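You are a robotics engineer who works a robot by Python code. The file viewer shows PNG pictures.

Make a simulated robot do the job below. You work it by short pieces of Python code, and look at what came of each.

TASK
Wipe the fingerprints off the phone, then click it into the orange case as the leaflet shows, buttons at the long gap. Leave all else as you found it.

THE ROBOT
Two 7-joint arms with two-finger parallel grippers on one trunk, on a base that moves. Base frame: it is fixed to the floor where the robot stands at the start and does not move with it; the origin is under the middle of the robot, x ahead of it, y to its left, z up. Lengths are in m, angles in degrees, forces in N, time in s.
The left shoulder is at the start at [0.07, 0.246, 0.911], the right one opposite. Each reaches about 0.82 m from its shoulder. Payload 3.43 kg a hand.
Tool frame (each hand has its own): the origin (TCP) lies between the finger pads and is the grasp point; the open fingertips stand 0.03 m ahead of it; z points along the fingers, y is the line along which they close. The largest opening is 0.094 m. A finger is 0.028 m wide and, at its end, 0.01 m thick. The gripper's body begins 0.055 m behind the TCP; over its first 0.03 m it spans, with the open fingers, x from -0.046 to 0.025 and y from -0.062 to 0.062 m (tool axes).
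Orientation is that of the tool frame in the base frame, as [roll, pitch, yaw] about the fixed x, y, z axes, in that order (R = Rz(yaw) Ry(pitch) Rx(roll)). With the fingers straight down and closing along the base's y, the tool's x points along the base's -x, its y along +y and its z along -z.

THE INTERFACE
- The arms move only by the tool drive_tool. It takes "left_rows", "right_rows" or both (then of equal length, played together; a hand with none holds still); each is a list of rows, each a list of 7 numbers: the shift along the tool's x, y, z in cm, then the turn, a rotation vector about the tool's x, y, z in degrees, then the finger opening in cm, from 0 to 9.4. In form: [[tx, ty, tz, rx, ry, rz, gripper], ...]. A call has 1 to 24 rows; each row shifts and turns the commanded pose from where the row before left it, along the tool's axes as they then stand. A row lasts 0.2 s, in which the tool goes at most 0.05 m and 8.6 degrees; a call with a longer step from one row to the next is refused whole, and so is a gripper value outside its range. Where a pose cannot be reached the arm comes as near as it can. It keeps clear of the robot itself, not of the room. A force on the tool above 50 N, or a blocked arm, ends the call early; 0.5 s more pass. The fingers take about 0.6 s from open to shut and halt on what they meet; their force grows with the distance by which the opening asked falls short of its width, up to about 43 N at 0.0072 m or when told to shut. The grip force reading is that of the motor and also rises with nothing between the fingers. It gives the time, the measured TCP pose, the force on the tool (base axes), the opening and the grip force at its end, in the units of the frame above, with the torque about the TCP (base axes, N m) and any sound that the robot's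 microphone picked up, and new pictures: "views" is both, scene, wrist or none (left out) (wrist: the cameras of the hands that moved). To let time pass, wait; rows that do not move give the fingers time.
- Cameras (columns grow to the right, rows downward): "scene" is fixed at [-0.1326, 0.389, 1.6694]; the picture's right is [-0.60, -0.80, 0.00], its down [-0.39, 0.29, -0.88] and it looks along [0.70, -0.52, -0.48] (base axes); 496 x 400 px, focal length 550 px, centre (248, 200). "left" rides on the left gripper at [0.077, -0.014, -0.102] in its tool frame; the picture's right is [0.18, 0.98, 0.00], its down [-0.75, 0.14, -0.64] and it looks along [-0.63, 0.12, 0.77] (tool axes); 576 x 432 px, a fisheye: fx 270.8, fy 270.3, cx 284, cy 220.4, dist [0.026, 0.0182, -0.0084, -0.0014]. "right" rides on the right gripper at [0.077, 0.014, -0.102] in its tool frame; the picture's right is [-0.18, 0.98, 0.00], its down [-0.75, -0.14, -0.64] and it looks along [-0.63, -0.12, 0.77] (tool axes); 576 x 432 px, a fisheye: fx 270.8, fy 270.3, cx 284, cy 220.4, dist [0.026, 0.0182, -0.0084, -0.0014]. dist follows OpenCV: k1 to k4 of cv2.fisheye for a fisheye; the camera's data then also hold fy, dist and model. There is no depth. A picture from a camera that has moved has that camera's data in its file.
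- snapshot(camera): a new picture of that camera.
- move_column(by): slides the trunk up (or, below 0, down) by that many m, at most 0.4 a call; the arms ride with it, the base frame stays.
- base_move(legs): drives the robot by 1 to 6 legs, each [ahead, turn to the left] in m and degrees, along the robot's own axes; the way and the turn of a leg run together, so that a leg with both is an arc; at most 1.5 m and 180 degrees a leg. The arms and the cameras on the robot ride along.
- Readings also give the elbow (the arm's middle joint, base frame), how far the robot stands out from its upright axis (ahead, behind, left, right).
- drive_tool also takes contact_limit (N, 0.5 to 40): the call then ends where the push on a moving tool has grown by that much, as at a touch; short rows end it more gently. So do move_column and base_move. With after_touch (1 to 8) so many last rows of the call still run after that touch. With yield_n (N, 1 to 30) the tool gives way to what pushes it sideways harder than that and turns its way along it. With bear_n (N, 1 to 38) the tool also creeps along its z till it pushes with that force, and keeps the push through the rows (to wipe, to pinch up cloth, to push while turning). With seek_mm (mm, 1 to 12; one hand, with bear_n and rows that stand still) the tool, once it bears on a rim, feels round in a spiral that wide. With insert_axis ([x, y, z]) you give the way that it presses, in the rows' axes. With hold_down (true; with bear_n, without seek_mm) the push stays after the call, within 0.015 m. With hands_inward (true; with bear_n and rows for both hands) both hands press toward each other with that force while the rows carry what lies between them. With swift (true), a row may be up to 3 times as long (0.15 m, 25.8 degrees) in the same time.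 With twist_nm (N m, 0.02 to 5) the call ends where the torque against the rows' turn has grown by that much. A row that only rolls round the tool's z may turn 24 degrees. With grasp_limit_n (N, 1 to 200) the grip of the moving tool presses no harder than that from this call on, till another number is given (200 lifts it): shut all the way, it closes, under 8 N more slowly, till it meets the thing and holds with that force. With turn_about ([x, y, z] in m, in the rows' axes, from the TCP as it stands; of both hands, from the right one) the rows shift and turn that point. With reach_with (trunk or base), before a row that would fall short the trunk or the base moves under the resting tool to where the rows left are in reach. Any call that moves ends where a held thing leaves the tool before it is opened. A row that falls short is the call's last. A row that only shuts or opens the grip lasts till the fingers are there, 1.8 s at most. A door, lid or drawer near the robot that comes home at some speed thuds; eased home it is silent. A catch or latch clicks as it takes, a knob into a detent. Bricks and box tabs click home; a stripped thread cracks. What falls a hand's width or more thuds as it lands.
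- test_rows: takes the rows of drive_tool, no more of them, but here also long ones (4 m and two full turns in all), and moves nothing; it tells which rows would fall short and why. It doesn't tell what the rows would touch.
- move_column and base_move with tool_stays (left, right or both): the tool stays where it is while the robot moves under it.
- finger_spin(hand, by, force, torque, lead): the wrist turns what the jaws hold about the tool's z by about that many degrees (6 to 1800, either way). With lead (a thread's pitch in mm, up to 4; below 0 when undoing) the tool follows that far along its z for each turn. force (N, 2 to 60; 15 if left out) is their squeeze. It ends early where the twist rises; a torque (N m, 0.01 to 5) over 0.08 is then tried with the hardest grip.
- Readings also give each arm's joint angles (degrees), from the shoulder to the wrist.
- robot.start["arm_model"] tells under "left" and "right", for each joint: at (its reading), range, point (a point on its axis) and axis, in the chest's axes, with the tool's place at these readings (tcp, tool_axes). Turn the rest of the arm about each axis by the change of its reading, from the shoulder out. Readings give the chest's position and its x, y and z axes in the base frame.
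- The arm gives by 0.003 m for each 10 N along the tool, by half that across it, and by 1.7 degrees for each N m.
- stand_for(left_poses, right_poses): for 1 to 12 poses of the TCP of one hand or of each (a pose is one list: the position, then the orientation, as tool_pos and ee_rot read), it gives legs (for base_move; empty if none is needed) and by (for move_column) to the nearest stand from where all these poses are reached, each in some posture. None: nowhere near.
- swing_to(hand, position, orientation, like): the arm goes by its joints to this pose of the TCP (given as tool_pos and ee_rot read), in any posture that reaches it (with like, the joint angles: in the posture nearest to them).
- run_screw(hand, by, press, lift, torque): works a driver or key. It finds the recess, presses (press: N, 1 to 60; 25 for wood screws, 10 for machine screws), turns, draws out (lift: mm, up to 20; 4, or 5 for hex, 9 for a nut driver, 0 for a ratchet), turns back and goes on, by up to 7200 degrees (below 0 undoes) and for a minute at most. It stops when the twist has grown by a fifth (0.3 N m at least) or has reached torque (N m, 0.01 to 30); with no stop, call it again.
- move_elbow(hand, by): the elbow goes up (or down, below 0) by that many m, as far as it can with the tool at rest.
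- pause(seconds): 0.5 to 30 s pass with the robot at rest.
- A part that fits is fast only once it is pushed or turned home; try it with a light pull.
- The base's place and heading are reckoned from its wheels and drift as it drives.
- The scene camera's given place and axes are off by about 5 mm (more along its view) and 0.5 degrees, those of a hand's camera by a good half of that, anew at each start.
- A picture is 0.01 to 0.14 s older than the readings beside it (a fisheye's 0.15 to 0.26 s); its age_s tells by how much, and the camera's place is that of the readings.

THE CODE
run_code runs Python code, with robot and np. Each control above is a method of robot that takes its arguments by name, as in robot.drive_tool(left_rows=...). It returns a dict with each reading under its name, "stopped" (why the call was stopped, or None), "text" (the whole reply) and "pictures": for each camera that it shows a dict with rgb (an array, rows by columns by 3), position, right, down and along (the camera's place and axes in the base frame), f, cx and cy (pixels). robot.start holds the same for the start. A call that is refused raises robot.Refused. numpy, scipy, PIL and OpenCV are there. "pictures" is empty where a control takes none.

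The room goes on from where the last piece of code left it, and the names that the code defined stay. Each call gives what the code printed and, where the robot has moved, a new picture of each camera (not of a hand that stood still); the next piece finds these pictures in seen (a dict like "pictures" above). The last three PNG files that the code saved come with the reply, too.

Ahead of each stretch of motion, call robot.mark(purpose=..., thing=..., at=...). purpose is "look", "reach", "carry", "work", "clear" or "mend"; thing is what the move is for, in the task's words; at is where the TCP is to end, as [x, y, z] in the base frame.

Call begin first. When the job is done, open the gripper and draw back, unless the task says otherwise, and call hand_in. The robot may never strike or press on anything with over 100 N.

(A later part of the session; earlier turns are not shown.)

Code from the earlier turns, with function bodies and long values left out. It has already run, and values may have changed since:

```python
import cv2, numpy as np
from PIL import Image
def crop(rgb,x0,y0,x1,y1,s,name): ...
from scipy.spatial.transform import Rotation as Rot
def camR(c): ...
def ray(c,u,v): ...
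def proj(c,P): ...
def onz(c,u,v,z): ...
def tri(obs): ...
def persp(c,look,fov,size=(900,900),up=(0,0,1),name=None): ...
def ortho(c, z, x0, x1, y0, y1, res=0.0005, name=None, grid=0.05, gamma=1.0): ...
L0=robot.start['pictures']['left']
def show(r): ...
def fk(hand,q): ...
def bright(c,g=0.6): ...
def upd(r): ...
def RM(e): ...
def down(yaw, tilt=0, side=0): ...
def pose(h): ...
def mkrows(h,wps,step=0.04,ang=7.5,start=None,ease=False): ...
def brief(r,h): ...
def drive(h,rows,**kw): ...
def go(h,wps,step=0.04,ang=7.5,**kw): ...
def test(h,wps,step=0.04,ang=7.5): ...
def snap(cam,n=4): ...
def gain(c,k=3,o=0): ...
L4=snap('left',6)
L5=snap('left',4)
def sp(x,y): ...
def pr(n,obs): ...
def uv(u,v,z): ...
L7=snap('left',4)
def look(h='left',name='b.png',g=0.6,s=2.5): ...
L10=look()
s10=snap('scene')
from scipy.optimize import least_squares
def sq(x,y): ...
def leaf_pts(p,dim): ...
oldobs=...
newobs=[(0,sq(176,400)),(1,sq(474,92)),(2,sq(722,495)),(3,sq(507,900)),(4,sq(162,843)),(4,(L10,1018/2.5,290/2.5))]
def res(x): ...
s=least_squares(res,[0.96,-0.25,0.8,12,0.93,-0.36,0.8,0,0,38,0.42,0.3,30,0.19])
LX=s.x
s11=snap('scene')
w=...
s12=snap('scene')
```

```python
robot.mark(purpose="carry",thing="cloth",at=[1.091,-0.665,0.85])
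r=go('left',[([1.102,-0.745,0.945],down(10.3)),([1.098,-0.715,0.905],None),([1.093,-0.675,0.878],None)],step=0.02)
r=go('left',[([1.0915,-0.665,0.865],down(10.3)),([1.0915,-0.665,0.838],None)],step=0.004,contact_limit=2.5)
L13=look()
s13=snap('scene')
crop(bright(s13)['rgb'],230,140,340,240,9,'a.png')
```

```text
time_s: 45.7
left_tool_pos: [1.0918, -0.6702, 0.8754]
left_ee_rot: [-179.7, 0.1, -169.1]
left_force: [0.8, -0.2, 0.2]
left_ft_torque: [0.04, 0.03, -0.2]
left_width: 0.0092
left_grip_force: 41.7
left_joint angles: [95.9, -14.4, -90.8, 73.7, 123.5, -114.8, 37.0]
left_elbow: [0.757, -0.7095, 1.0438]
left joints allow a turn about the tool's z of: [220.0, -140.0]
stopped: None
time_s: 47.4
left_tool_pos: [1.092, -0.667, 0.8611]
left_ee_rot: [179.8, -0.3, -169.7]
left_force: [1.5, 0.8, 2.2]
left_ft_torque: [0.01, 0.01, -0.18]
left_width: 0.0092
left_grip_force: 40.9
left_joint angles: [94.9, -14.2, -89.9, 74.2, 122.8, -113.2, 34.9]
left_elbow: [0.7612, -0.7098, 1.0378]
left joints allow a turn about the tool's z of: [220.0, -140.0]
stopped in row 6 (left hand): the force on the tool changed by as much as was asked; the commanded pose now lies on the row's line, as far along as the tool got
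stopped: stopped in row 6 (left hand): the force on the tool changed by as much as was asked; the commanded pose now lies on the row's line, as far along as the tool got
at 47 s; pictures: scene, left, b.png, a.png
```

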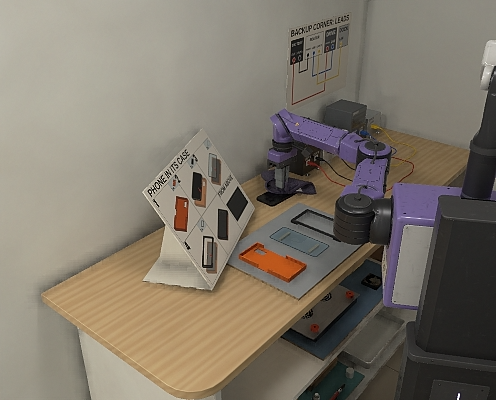

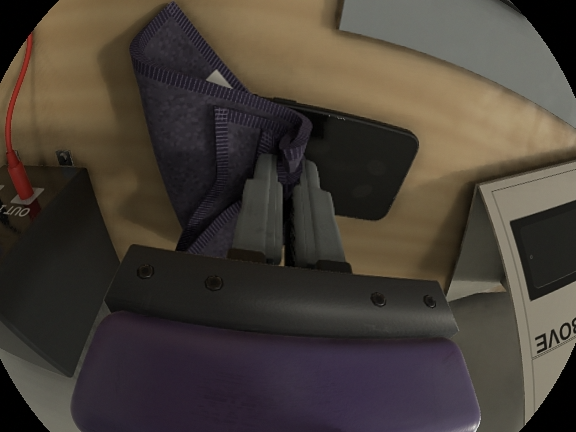

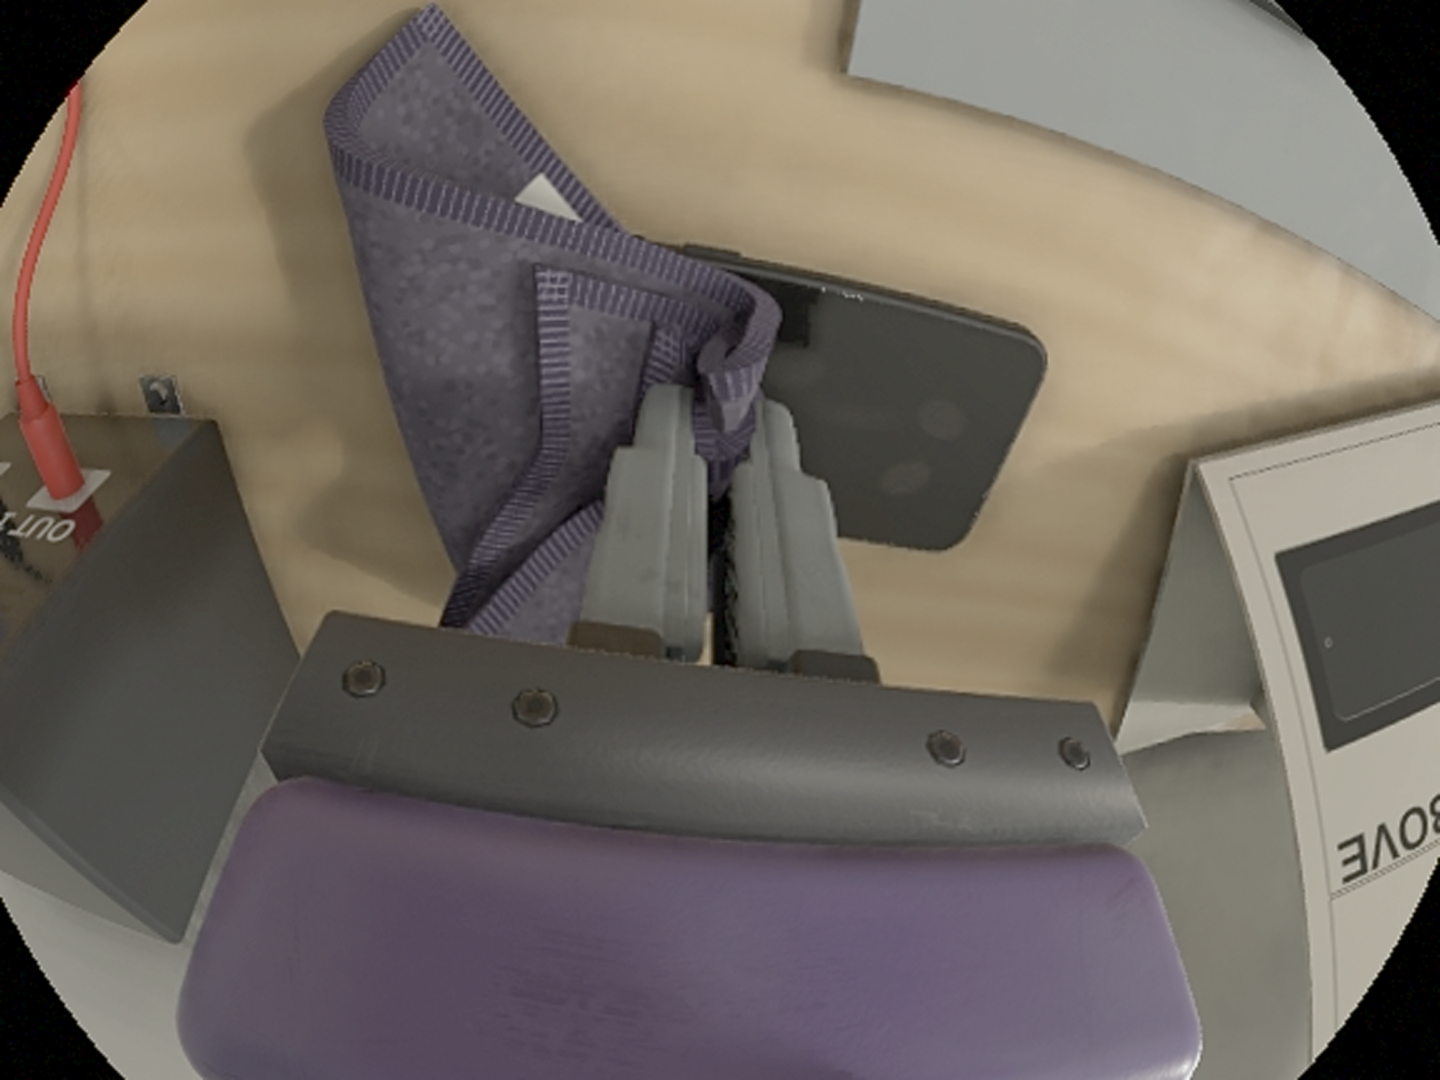

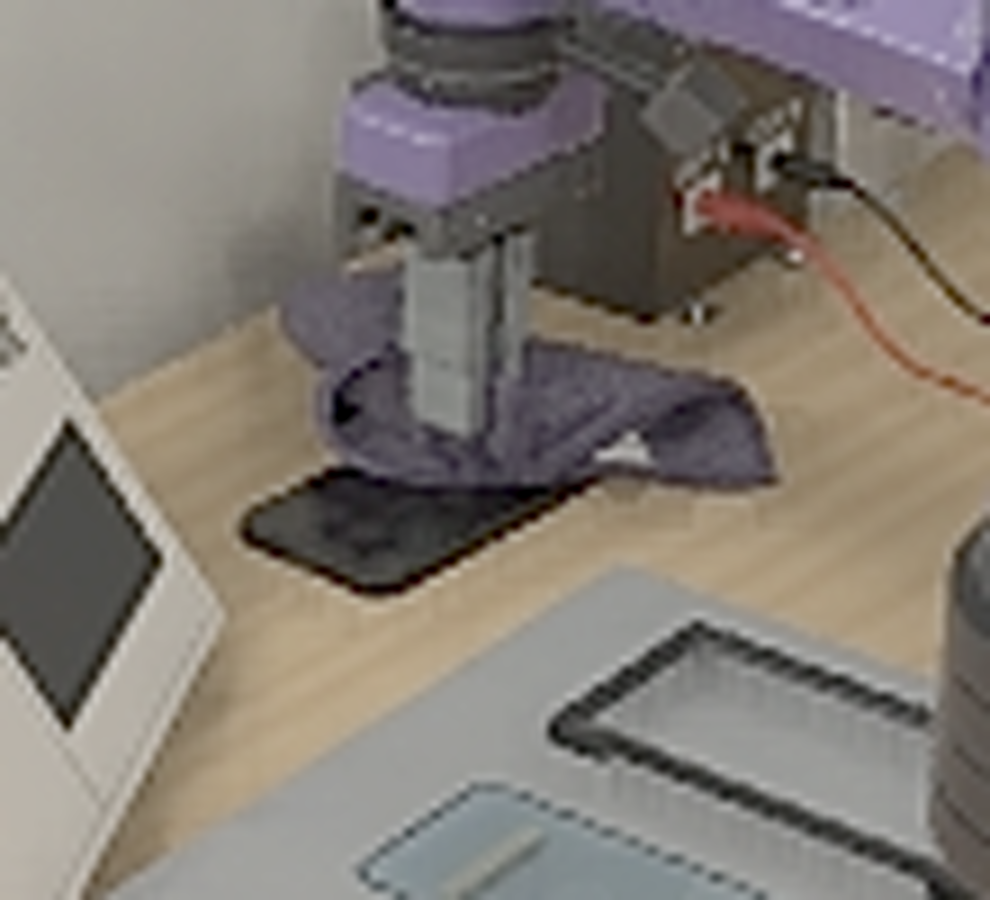

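```python
robot.mark(purpose="work",thing="fingerprints on the phone",at=[1.081,-0.605,0.855])
rows=[[0,0,0,0,0,0,0]]*3+[[0,0.75,0,0,0,0,0]]*8
r=drive('left',rows,bear_n=4)
L14=look()
s14=snap('scene')
crop(bright(s14)['rgb'],230,140,340,240,9,'a.png')
ims=[]
for c in (L13,L14):
    ortho(gain(c,3,5),0.808,1.0,1.17,-0.79,-0.50,res=0.0004,name='t.png',grid=0.02);ims.append(np.array(Image.open('t.png')))
Image.fromarray(np.vstack(ims)).save('t.png')
```

```text
time_s: 50.1
left_tool_pos: [1.0814, -0.6087, 0.8594]
left_ee_rot: [-179.8, -0.1, -169.6]
left_force: [0.2, -1.4, 2.6]
left_ft_torque: [-0.08, -0.03, -0.16]
left_width: 0.0093
left_grip_force: 41.2
left_joint angles: [95.2, -13.7, -90.0, 83.7, 122.0, -112.2, 24.3]
left_elbow: [0.7647, -0.7089, 1.0367]
left joints allow a turn about the tool's z of: [210.0, -150.0]
stopped: None
at 50 s; pictures: scene, left, b.png, a.png, t.png
```

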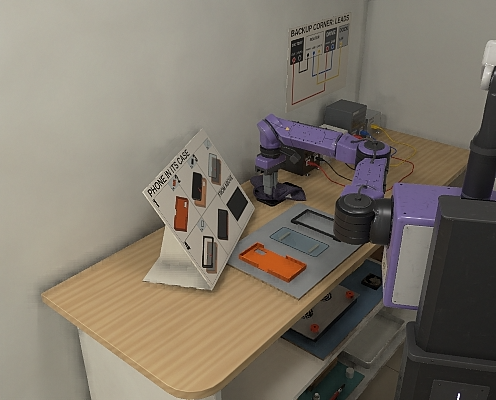

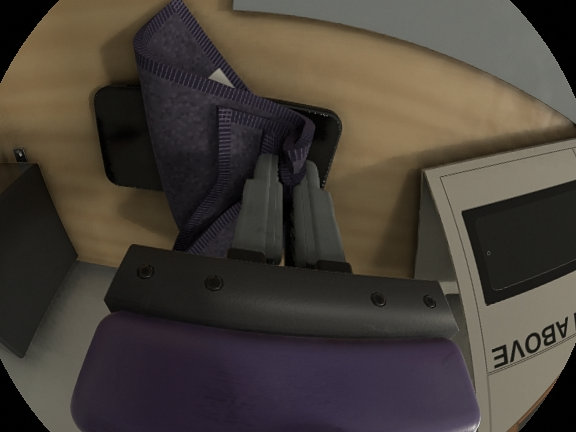

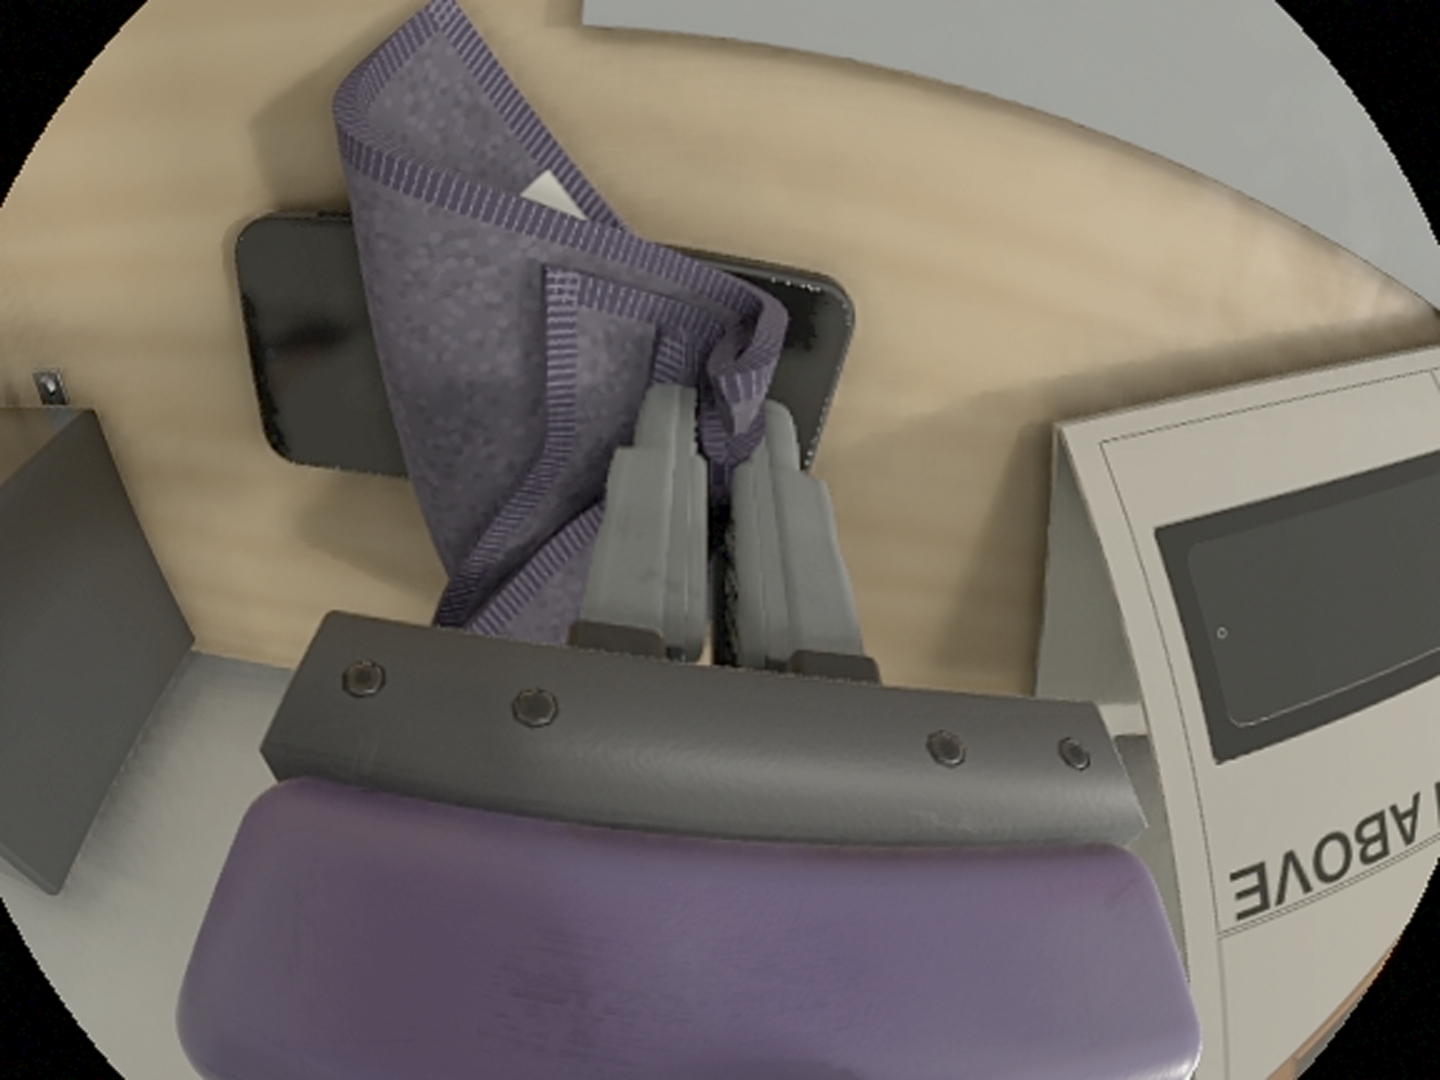

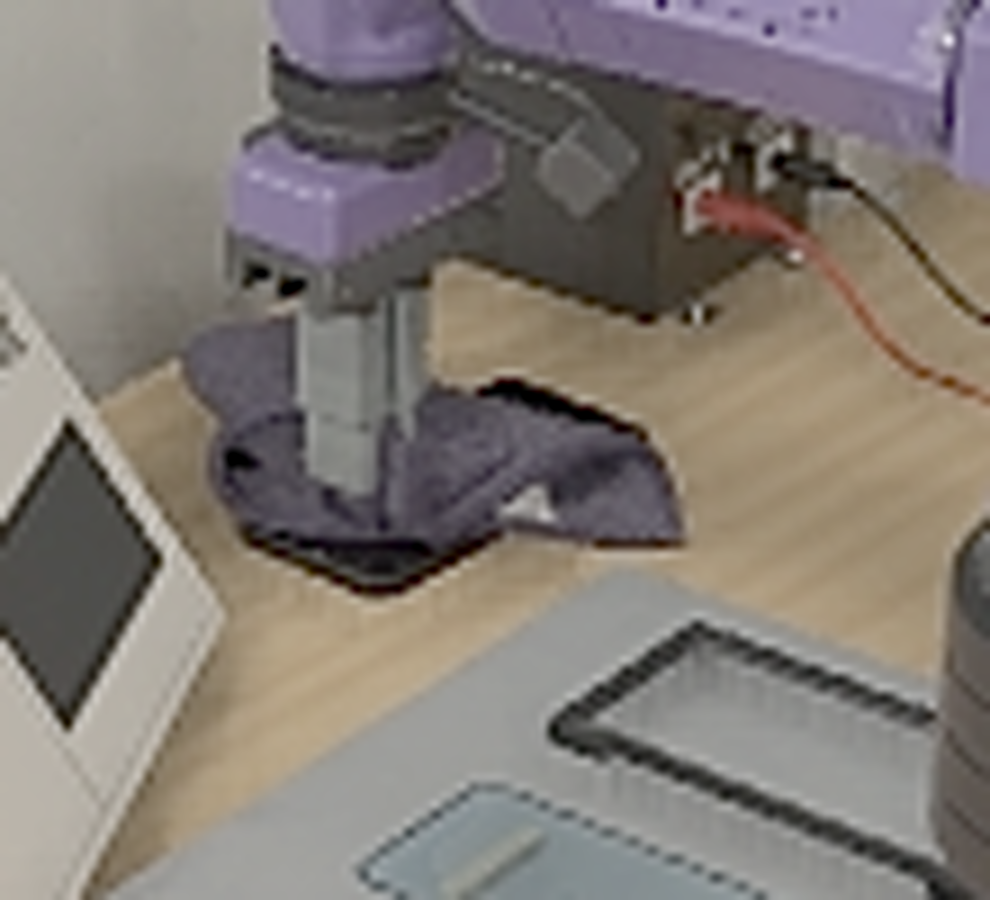

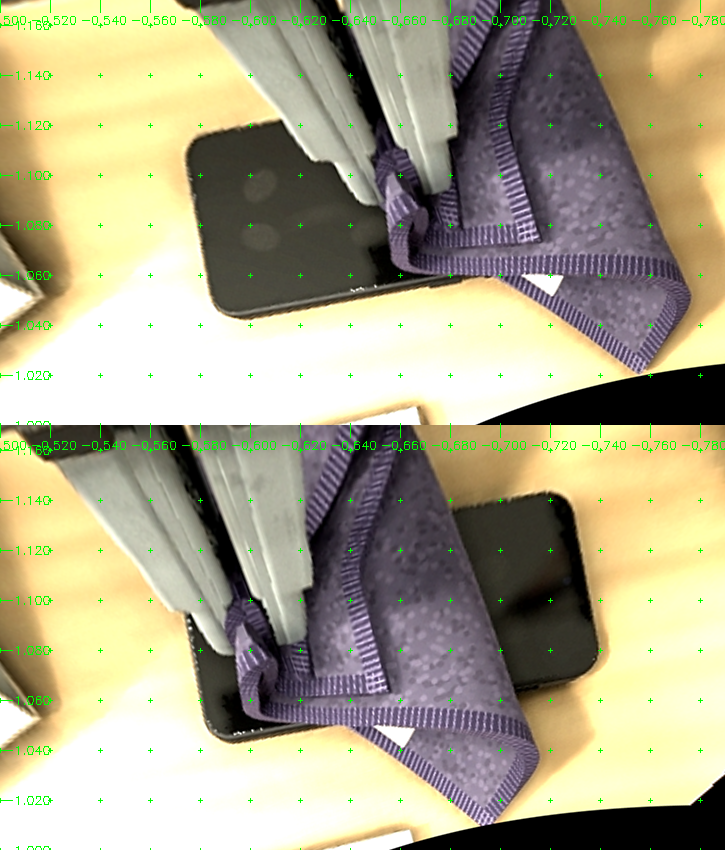

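```python
robot.mark(purpose="work",thing="fingerprints on the phone",at=[1.09,-0.71,0.857])
rows=[[-0.5,0.6,0,0,0,0,0],[0.5,0.6,0,0,0,0,0],[0.7,0,0,0,0,0,0],[0.3,-0.7,0,0,0,0,0]]+[[0,-1.05,0,0,0,0,0]]*10
r=drive('left',rows,bear_n=4.5)
L15=look()
s15=snap('scene')
crop(bright(s15)['rgb'],230,140,340,240,9,'a.png')
ortho(gain(L15,4,5),0.81,1.0,1.17,-0.79,-0.55,res=0.0002,name='t.png',grid=0.02);
```

```text
time_s: 53.4
left_tool_pos: [1.0896, -0.7069, 0.8583]
left_ee_rot: [179.7, 0.0, -169.8]
left_force: [0.6, 1.4, 5.2]
left_ft_torque: [0.02, 0.01, -0.13]
left_width: 0.0092
left_grip_force: 40.9
left_joint angles: [98.1, -15.4, -84.1, 69.2, 115.9, -108.6, 39.1]
left_elbow: [0.7553, -0.7119, 1.0471]
left joints allow a turn about the tool's z of: [230.0, -130.0]
stopped: None
at 53 s; pictures: scene, left, b.png, a.png, t.png
```

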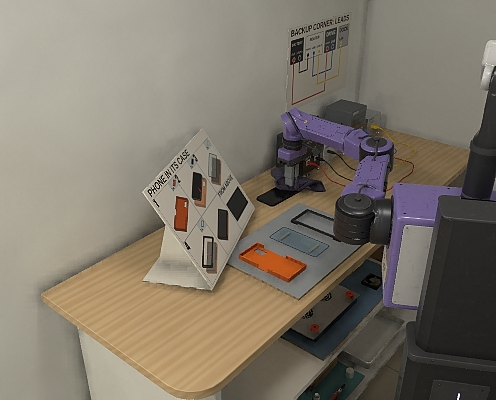

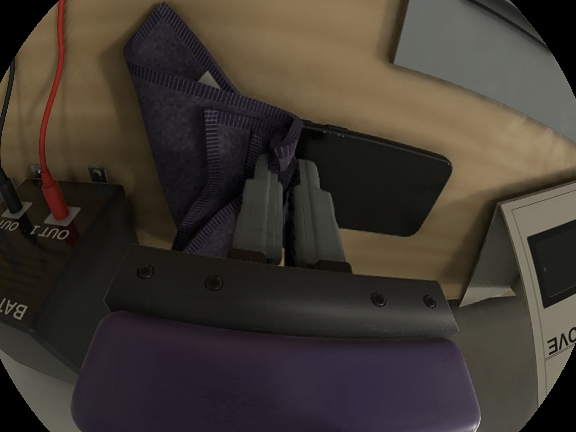

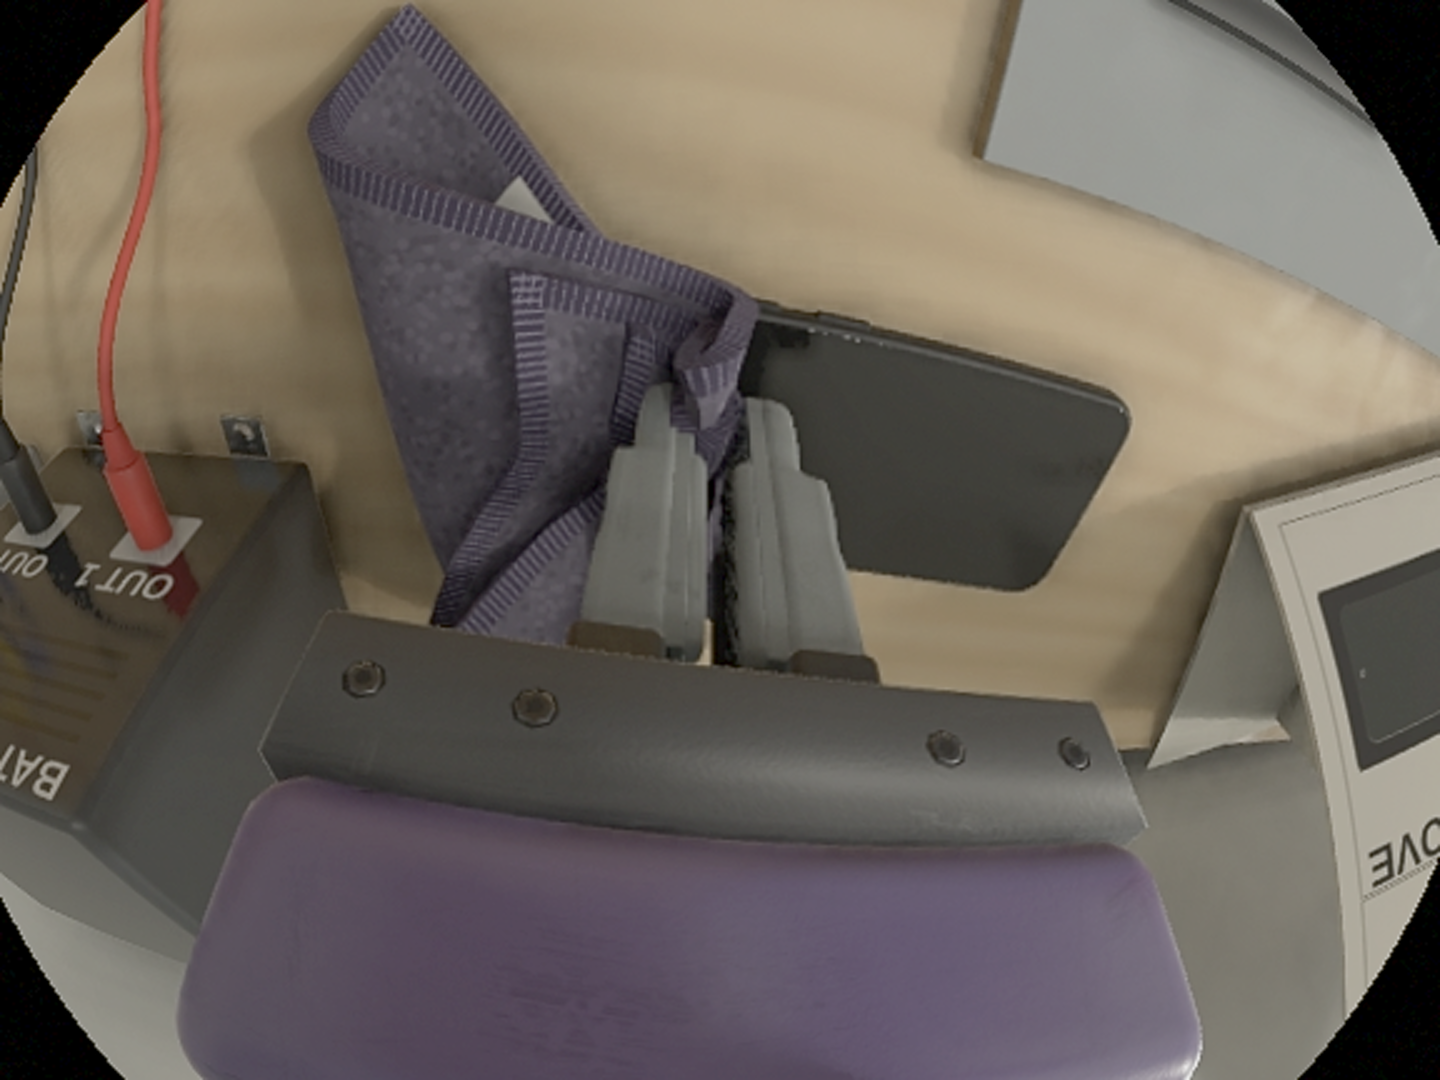

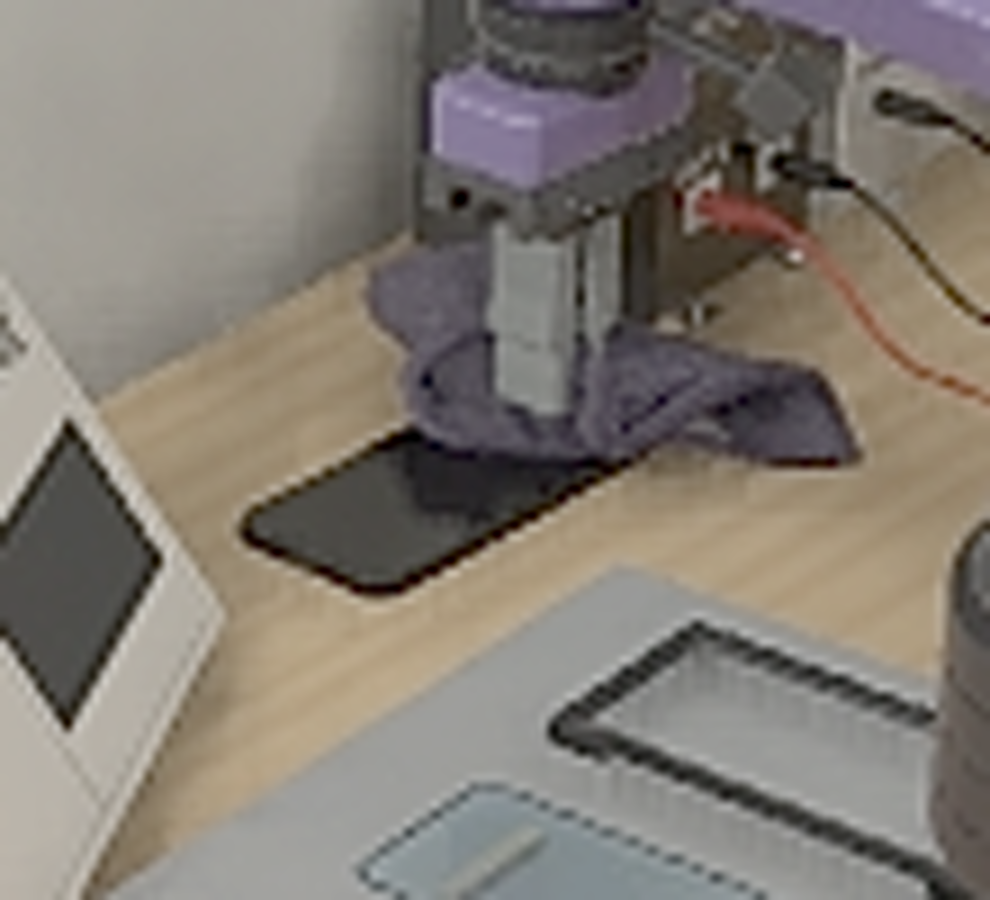

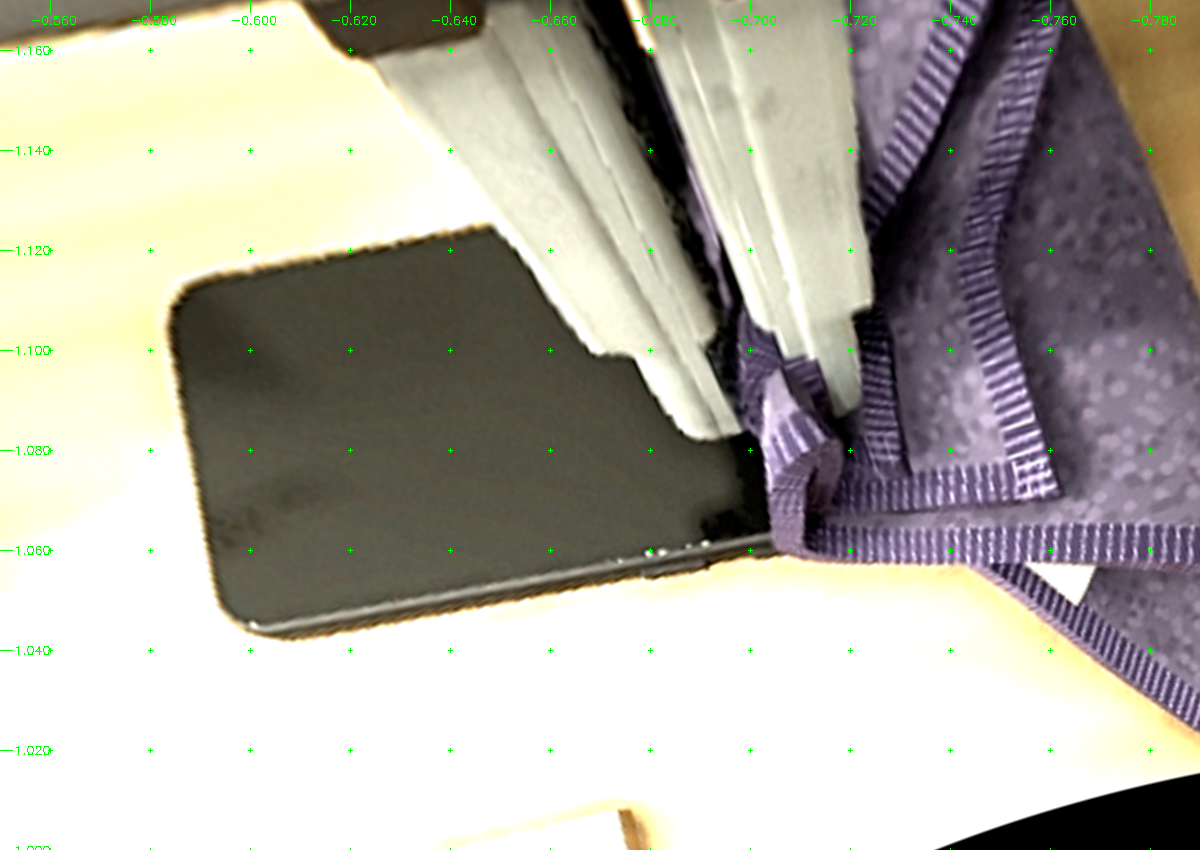

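```python
robot.mark(purpose="work",thing="fingerprints on the phone",at=[1.088,-0.605,0.858])
rows=[[-0.3,-0.6,0,0,0,0,0],[-0.6,-0.2,0,0,0,0,0],[-0.6,0.2,0,0,0,0,0],[-0.3,0.7,0,0,0,0,0]]+[[0,1.0,0,0,0,0,0]]*10
r=drive('left',rows,bear_n=4.5)
L16=look()
s16=snap('scene')
crop(bright(s16)['rgb'],230,140,340,240,9,'a.png')
ortho(gain(L16,5,0),0.81,1.0,1.17,-0.79,-0.55,res=0.0002,name='t.png',grid=0.02);
```

```text
time_s: 56.7
left_tool_pos: [1.0895, -0.6057, 0.8589]
left_ee_rot: [-179.9, -0.1, -169.8]
left_force: [0.1, -1.7, 4.3]
left_ft_torque: [-0.08, -0.04, -0.16]
left_width: 0.0093
left_grip_force: 40.8
left_joint angles: [100.1, -11.9, -83.7, 81.6, 113.3, -105.9, 22.1]
left_elbow: [0.7673, -0.7026, 1.0577]
left joints allow a turn about the tool's z of: [210.0, -150.0]
stopped: None
at 57 s; pictures: scene, left, b.png, a.png, t.png
```

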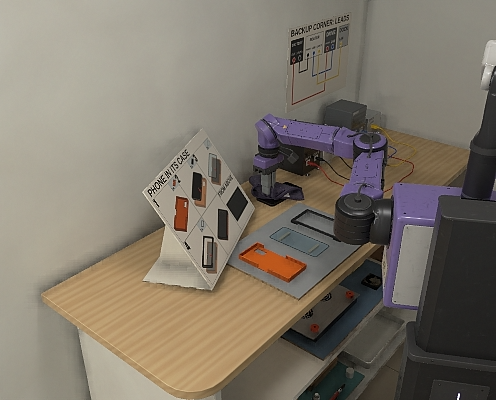

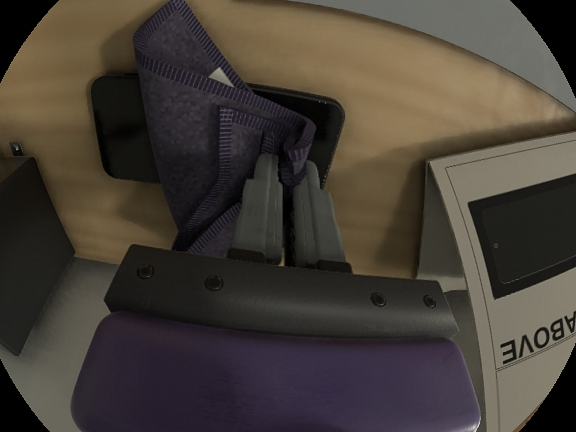

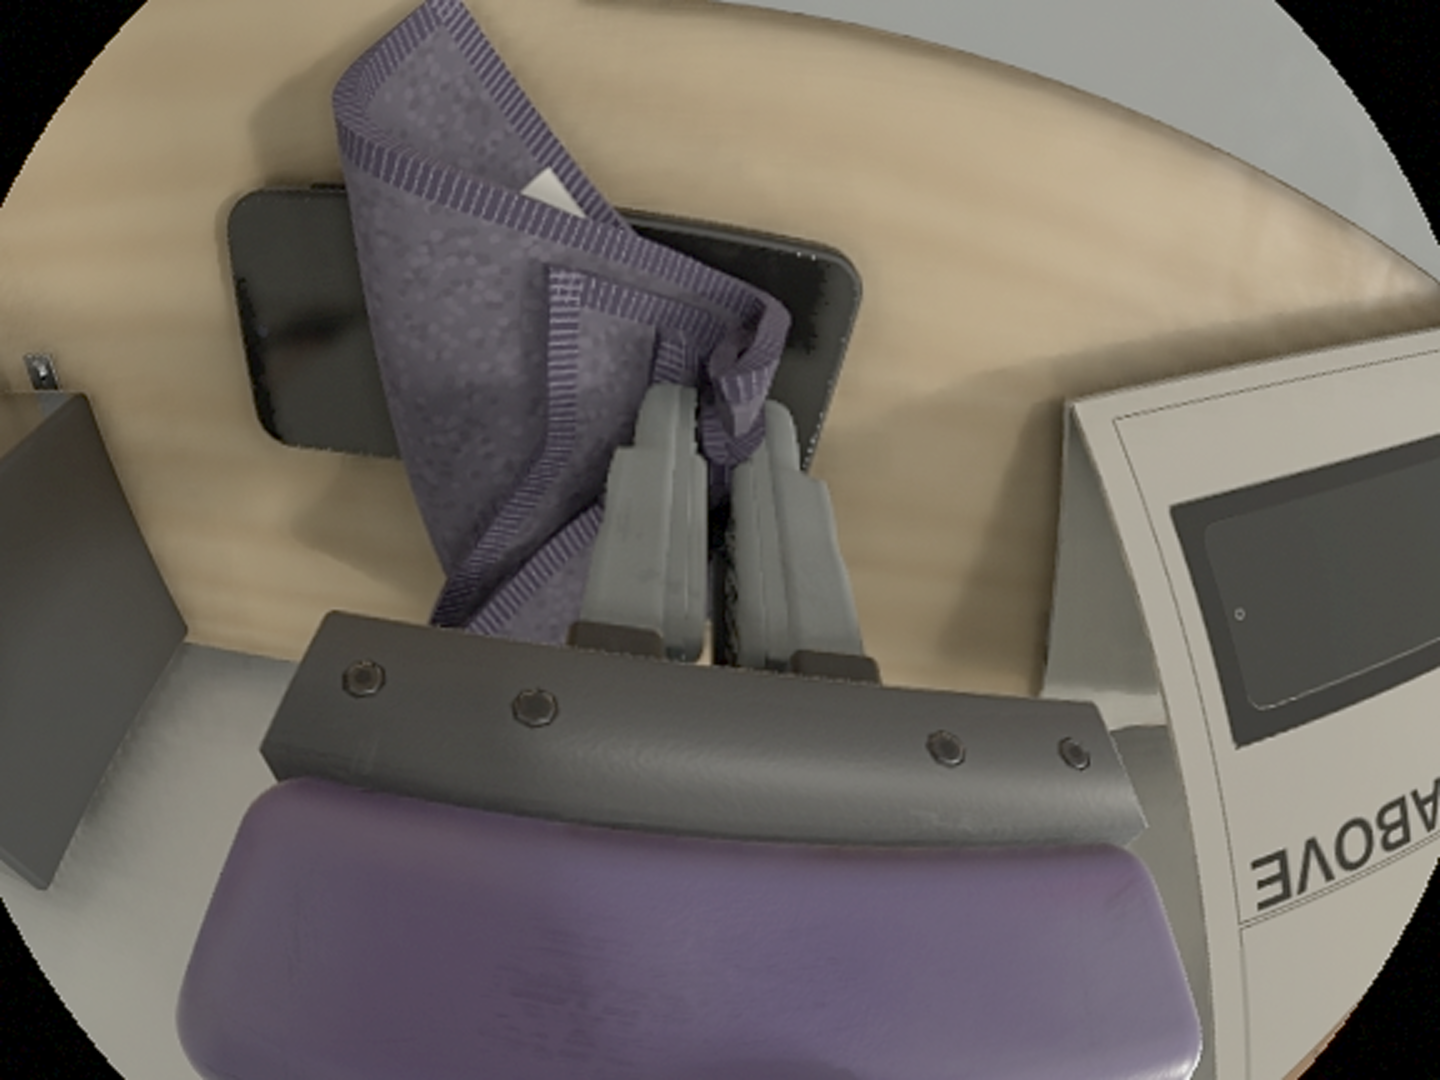

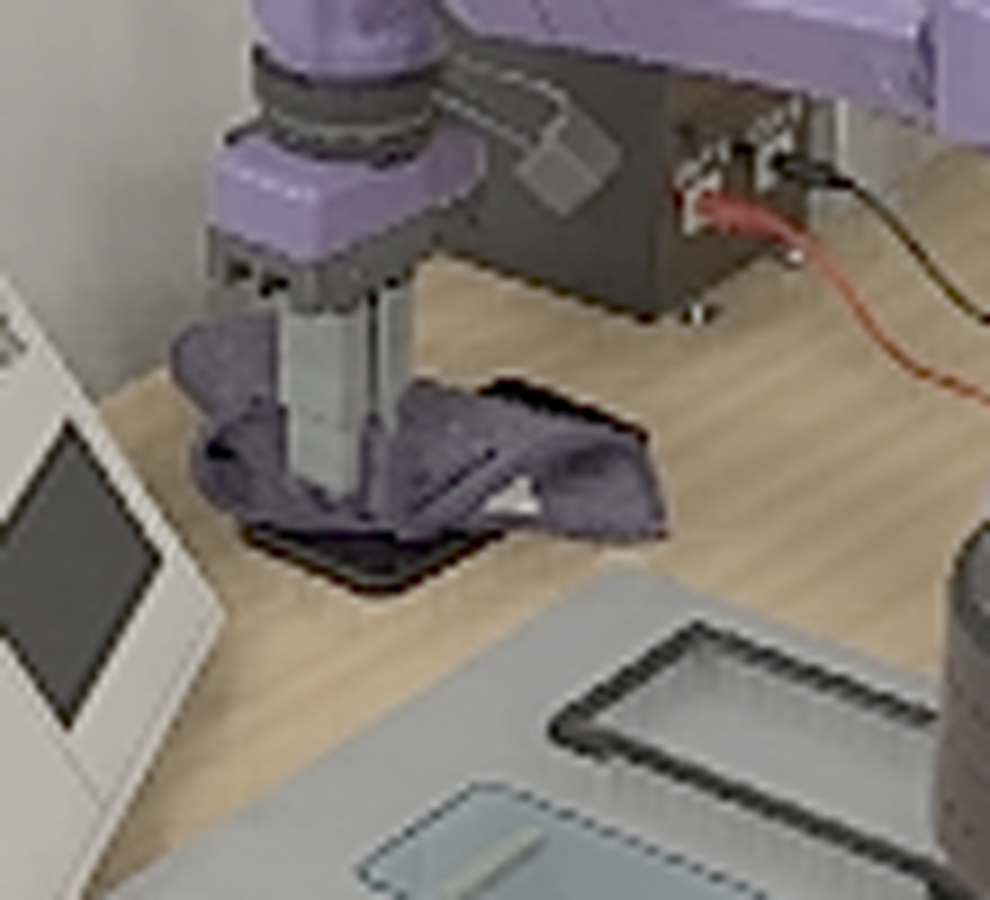

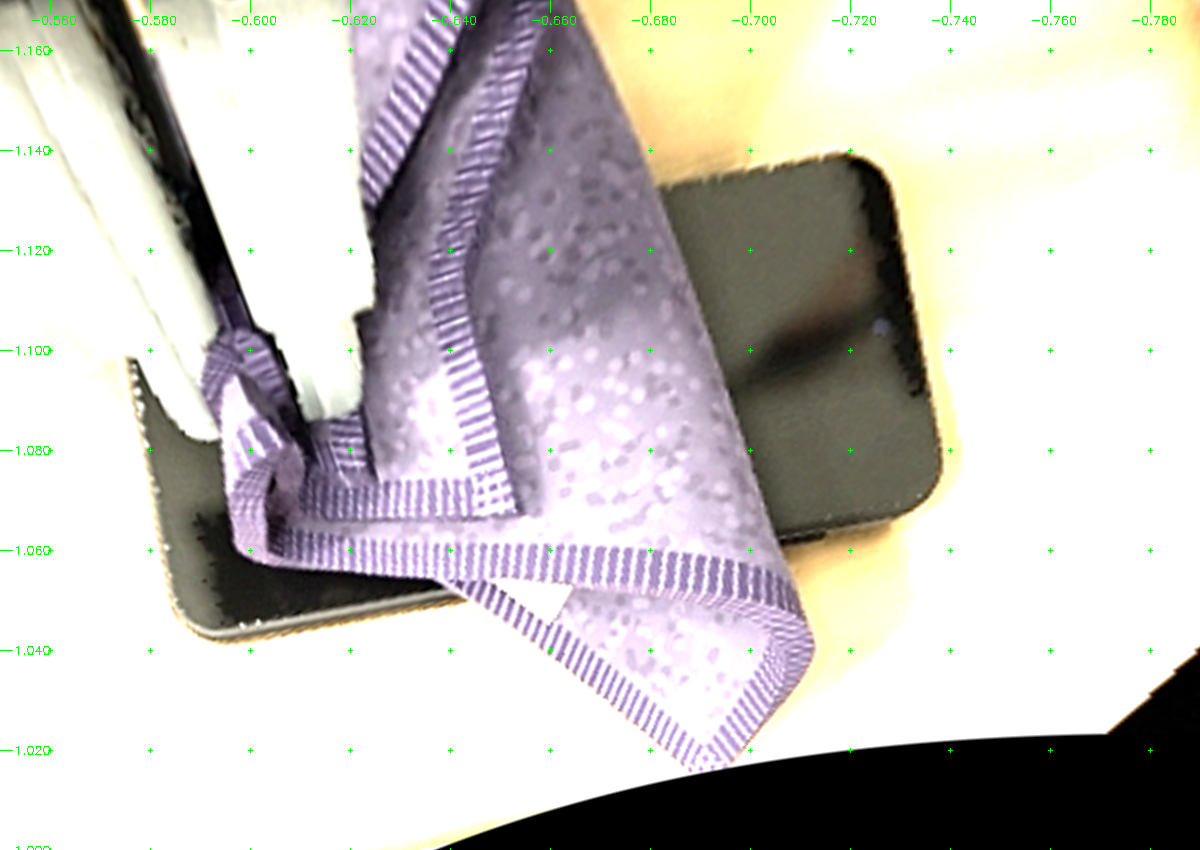

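```python
robot.mark(purpose="carry",thing="cloth",at=[0.94,0.03,0.86])
r=go('left',[([1.085,-0.612,0.90],down(10.3)),([1.06,-0.615,0.98],down(5)),([1.0,-0.585,1.04],down(-5))],step=0.035)
robot.pause(seconds=0.5)
L17=look()
s17=snap('scene',8)
crop(bright(s17,0.5)['rgb'],250,175,310,212,18,'a.png')
ortho(gain(L17,5,0),0.81,1.0,1.17,-0.79,-0.55,res=0.0002,name='t.png',grid=0.02);
```

```text
time_s: 59.9
left_tool_pos: [0.9999, -0.5859, 1.0372]
left_ee_rot: [179.6, -0.1, 175.5]
left_force: [0.4, 0.0, -0.9]
left_ft_torque: [0.04, 0.0, 0.2]
left_width: 0.0092
left_grip_force: 40.7
left_joint angles: [156.0, -10.4, -48.9, 93.7, 52.8, -93.9, 21.0]
left_elbow: [0.6658, -0.5891, 1.2674]
left joints allow a turn about the tool's z of: [210.0, -130.0]
stopped: None
at 62 s; pictures: scene, left, b.png, a.png, t.png
```

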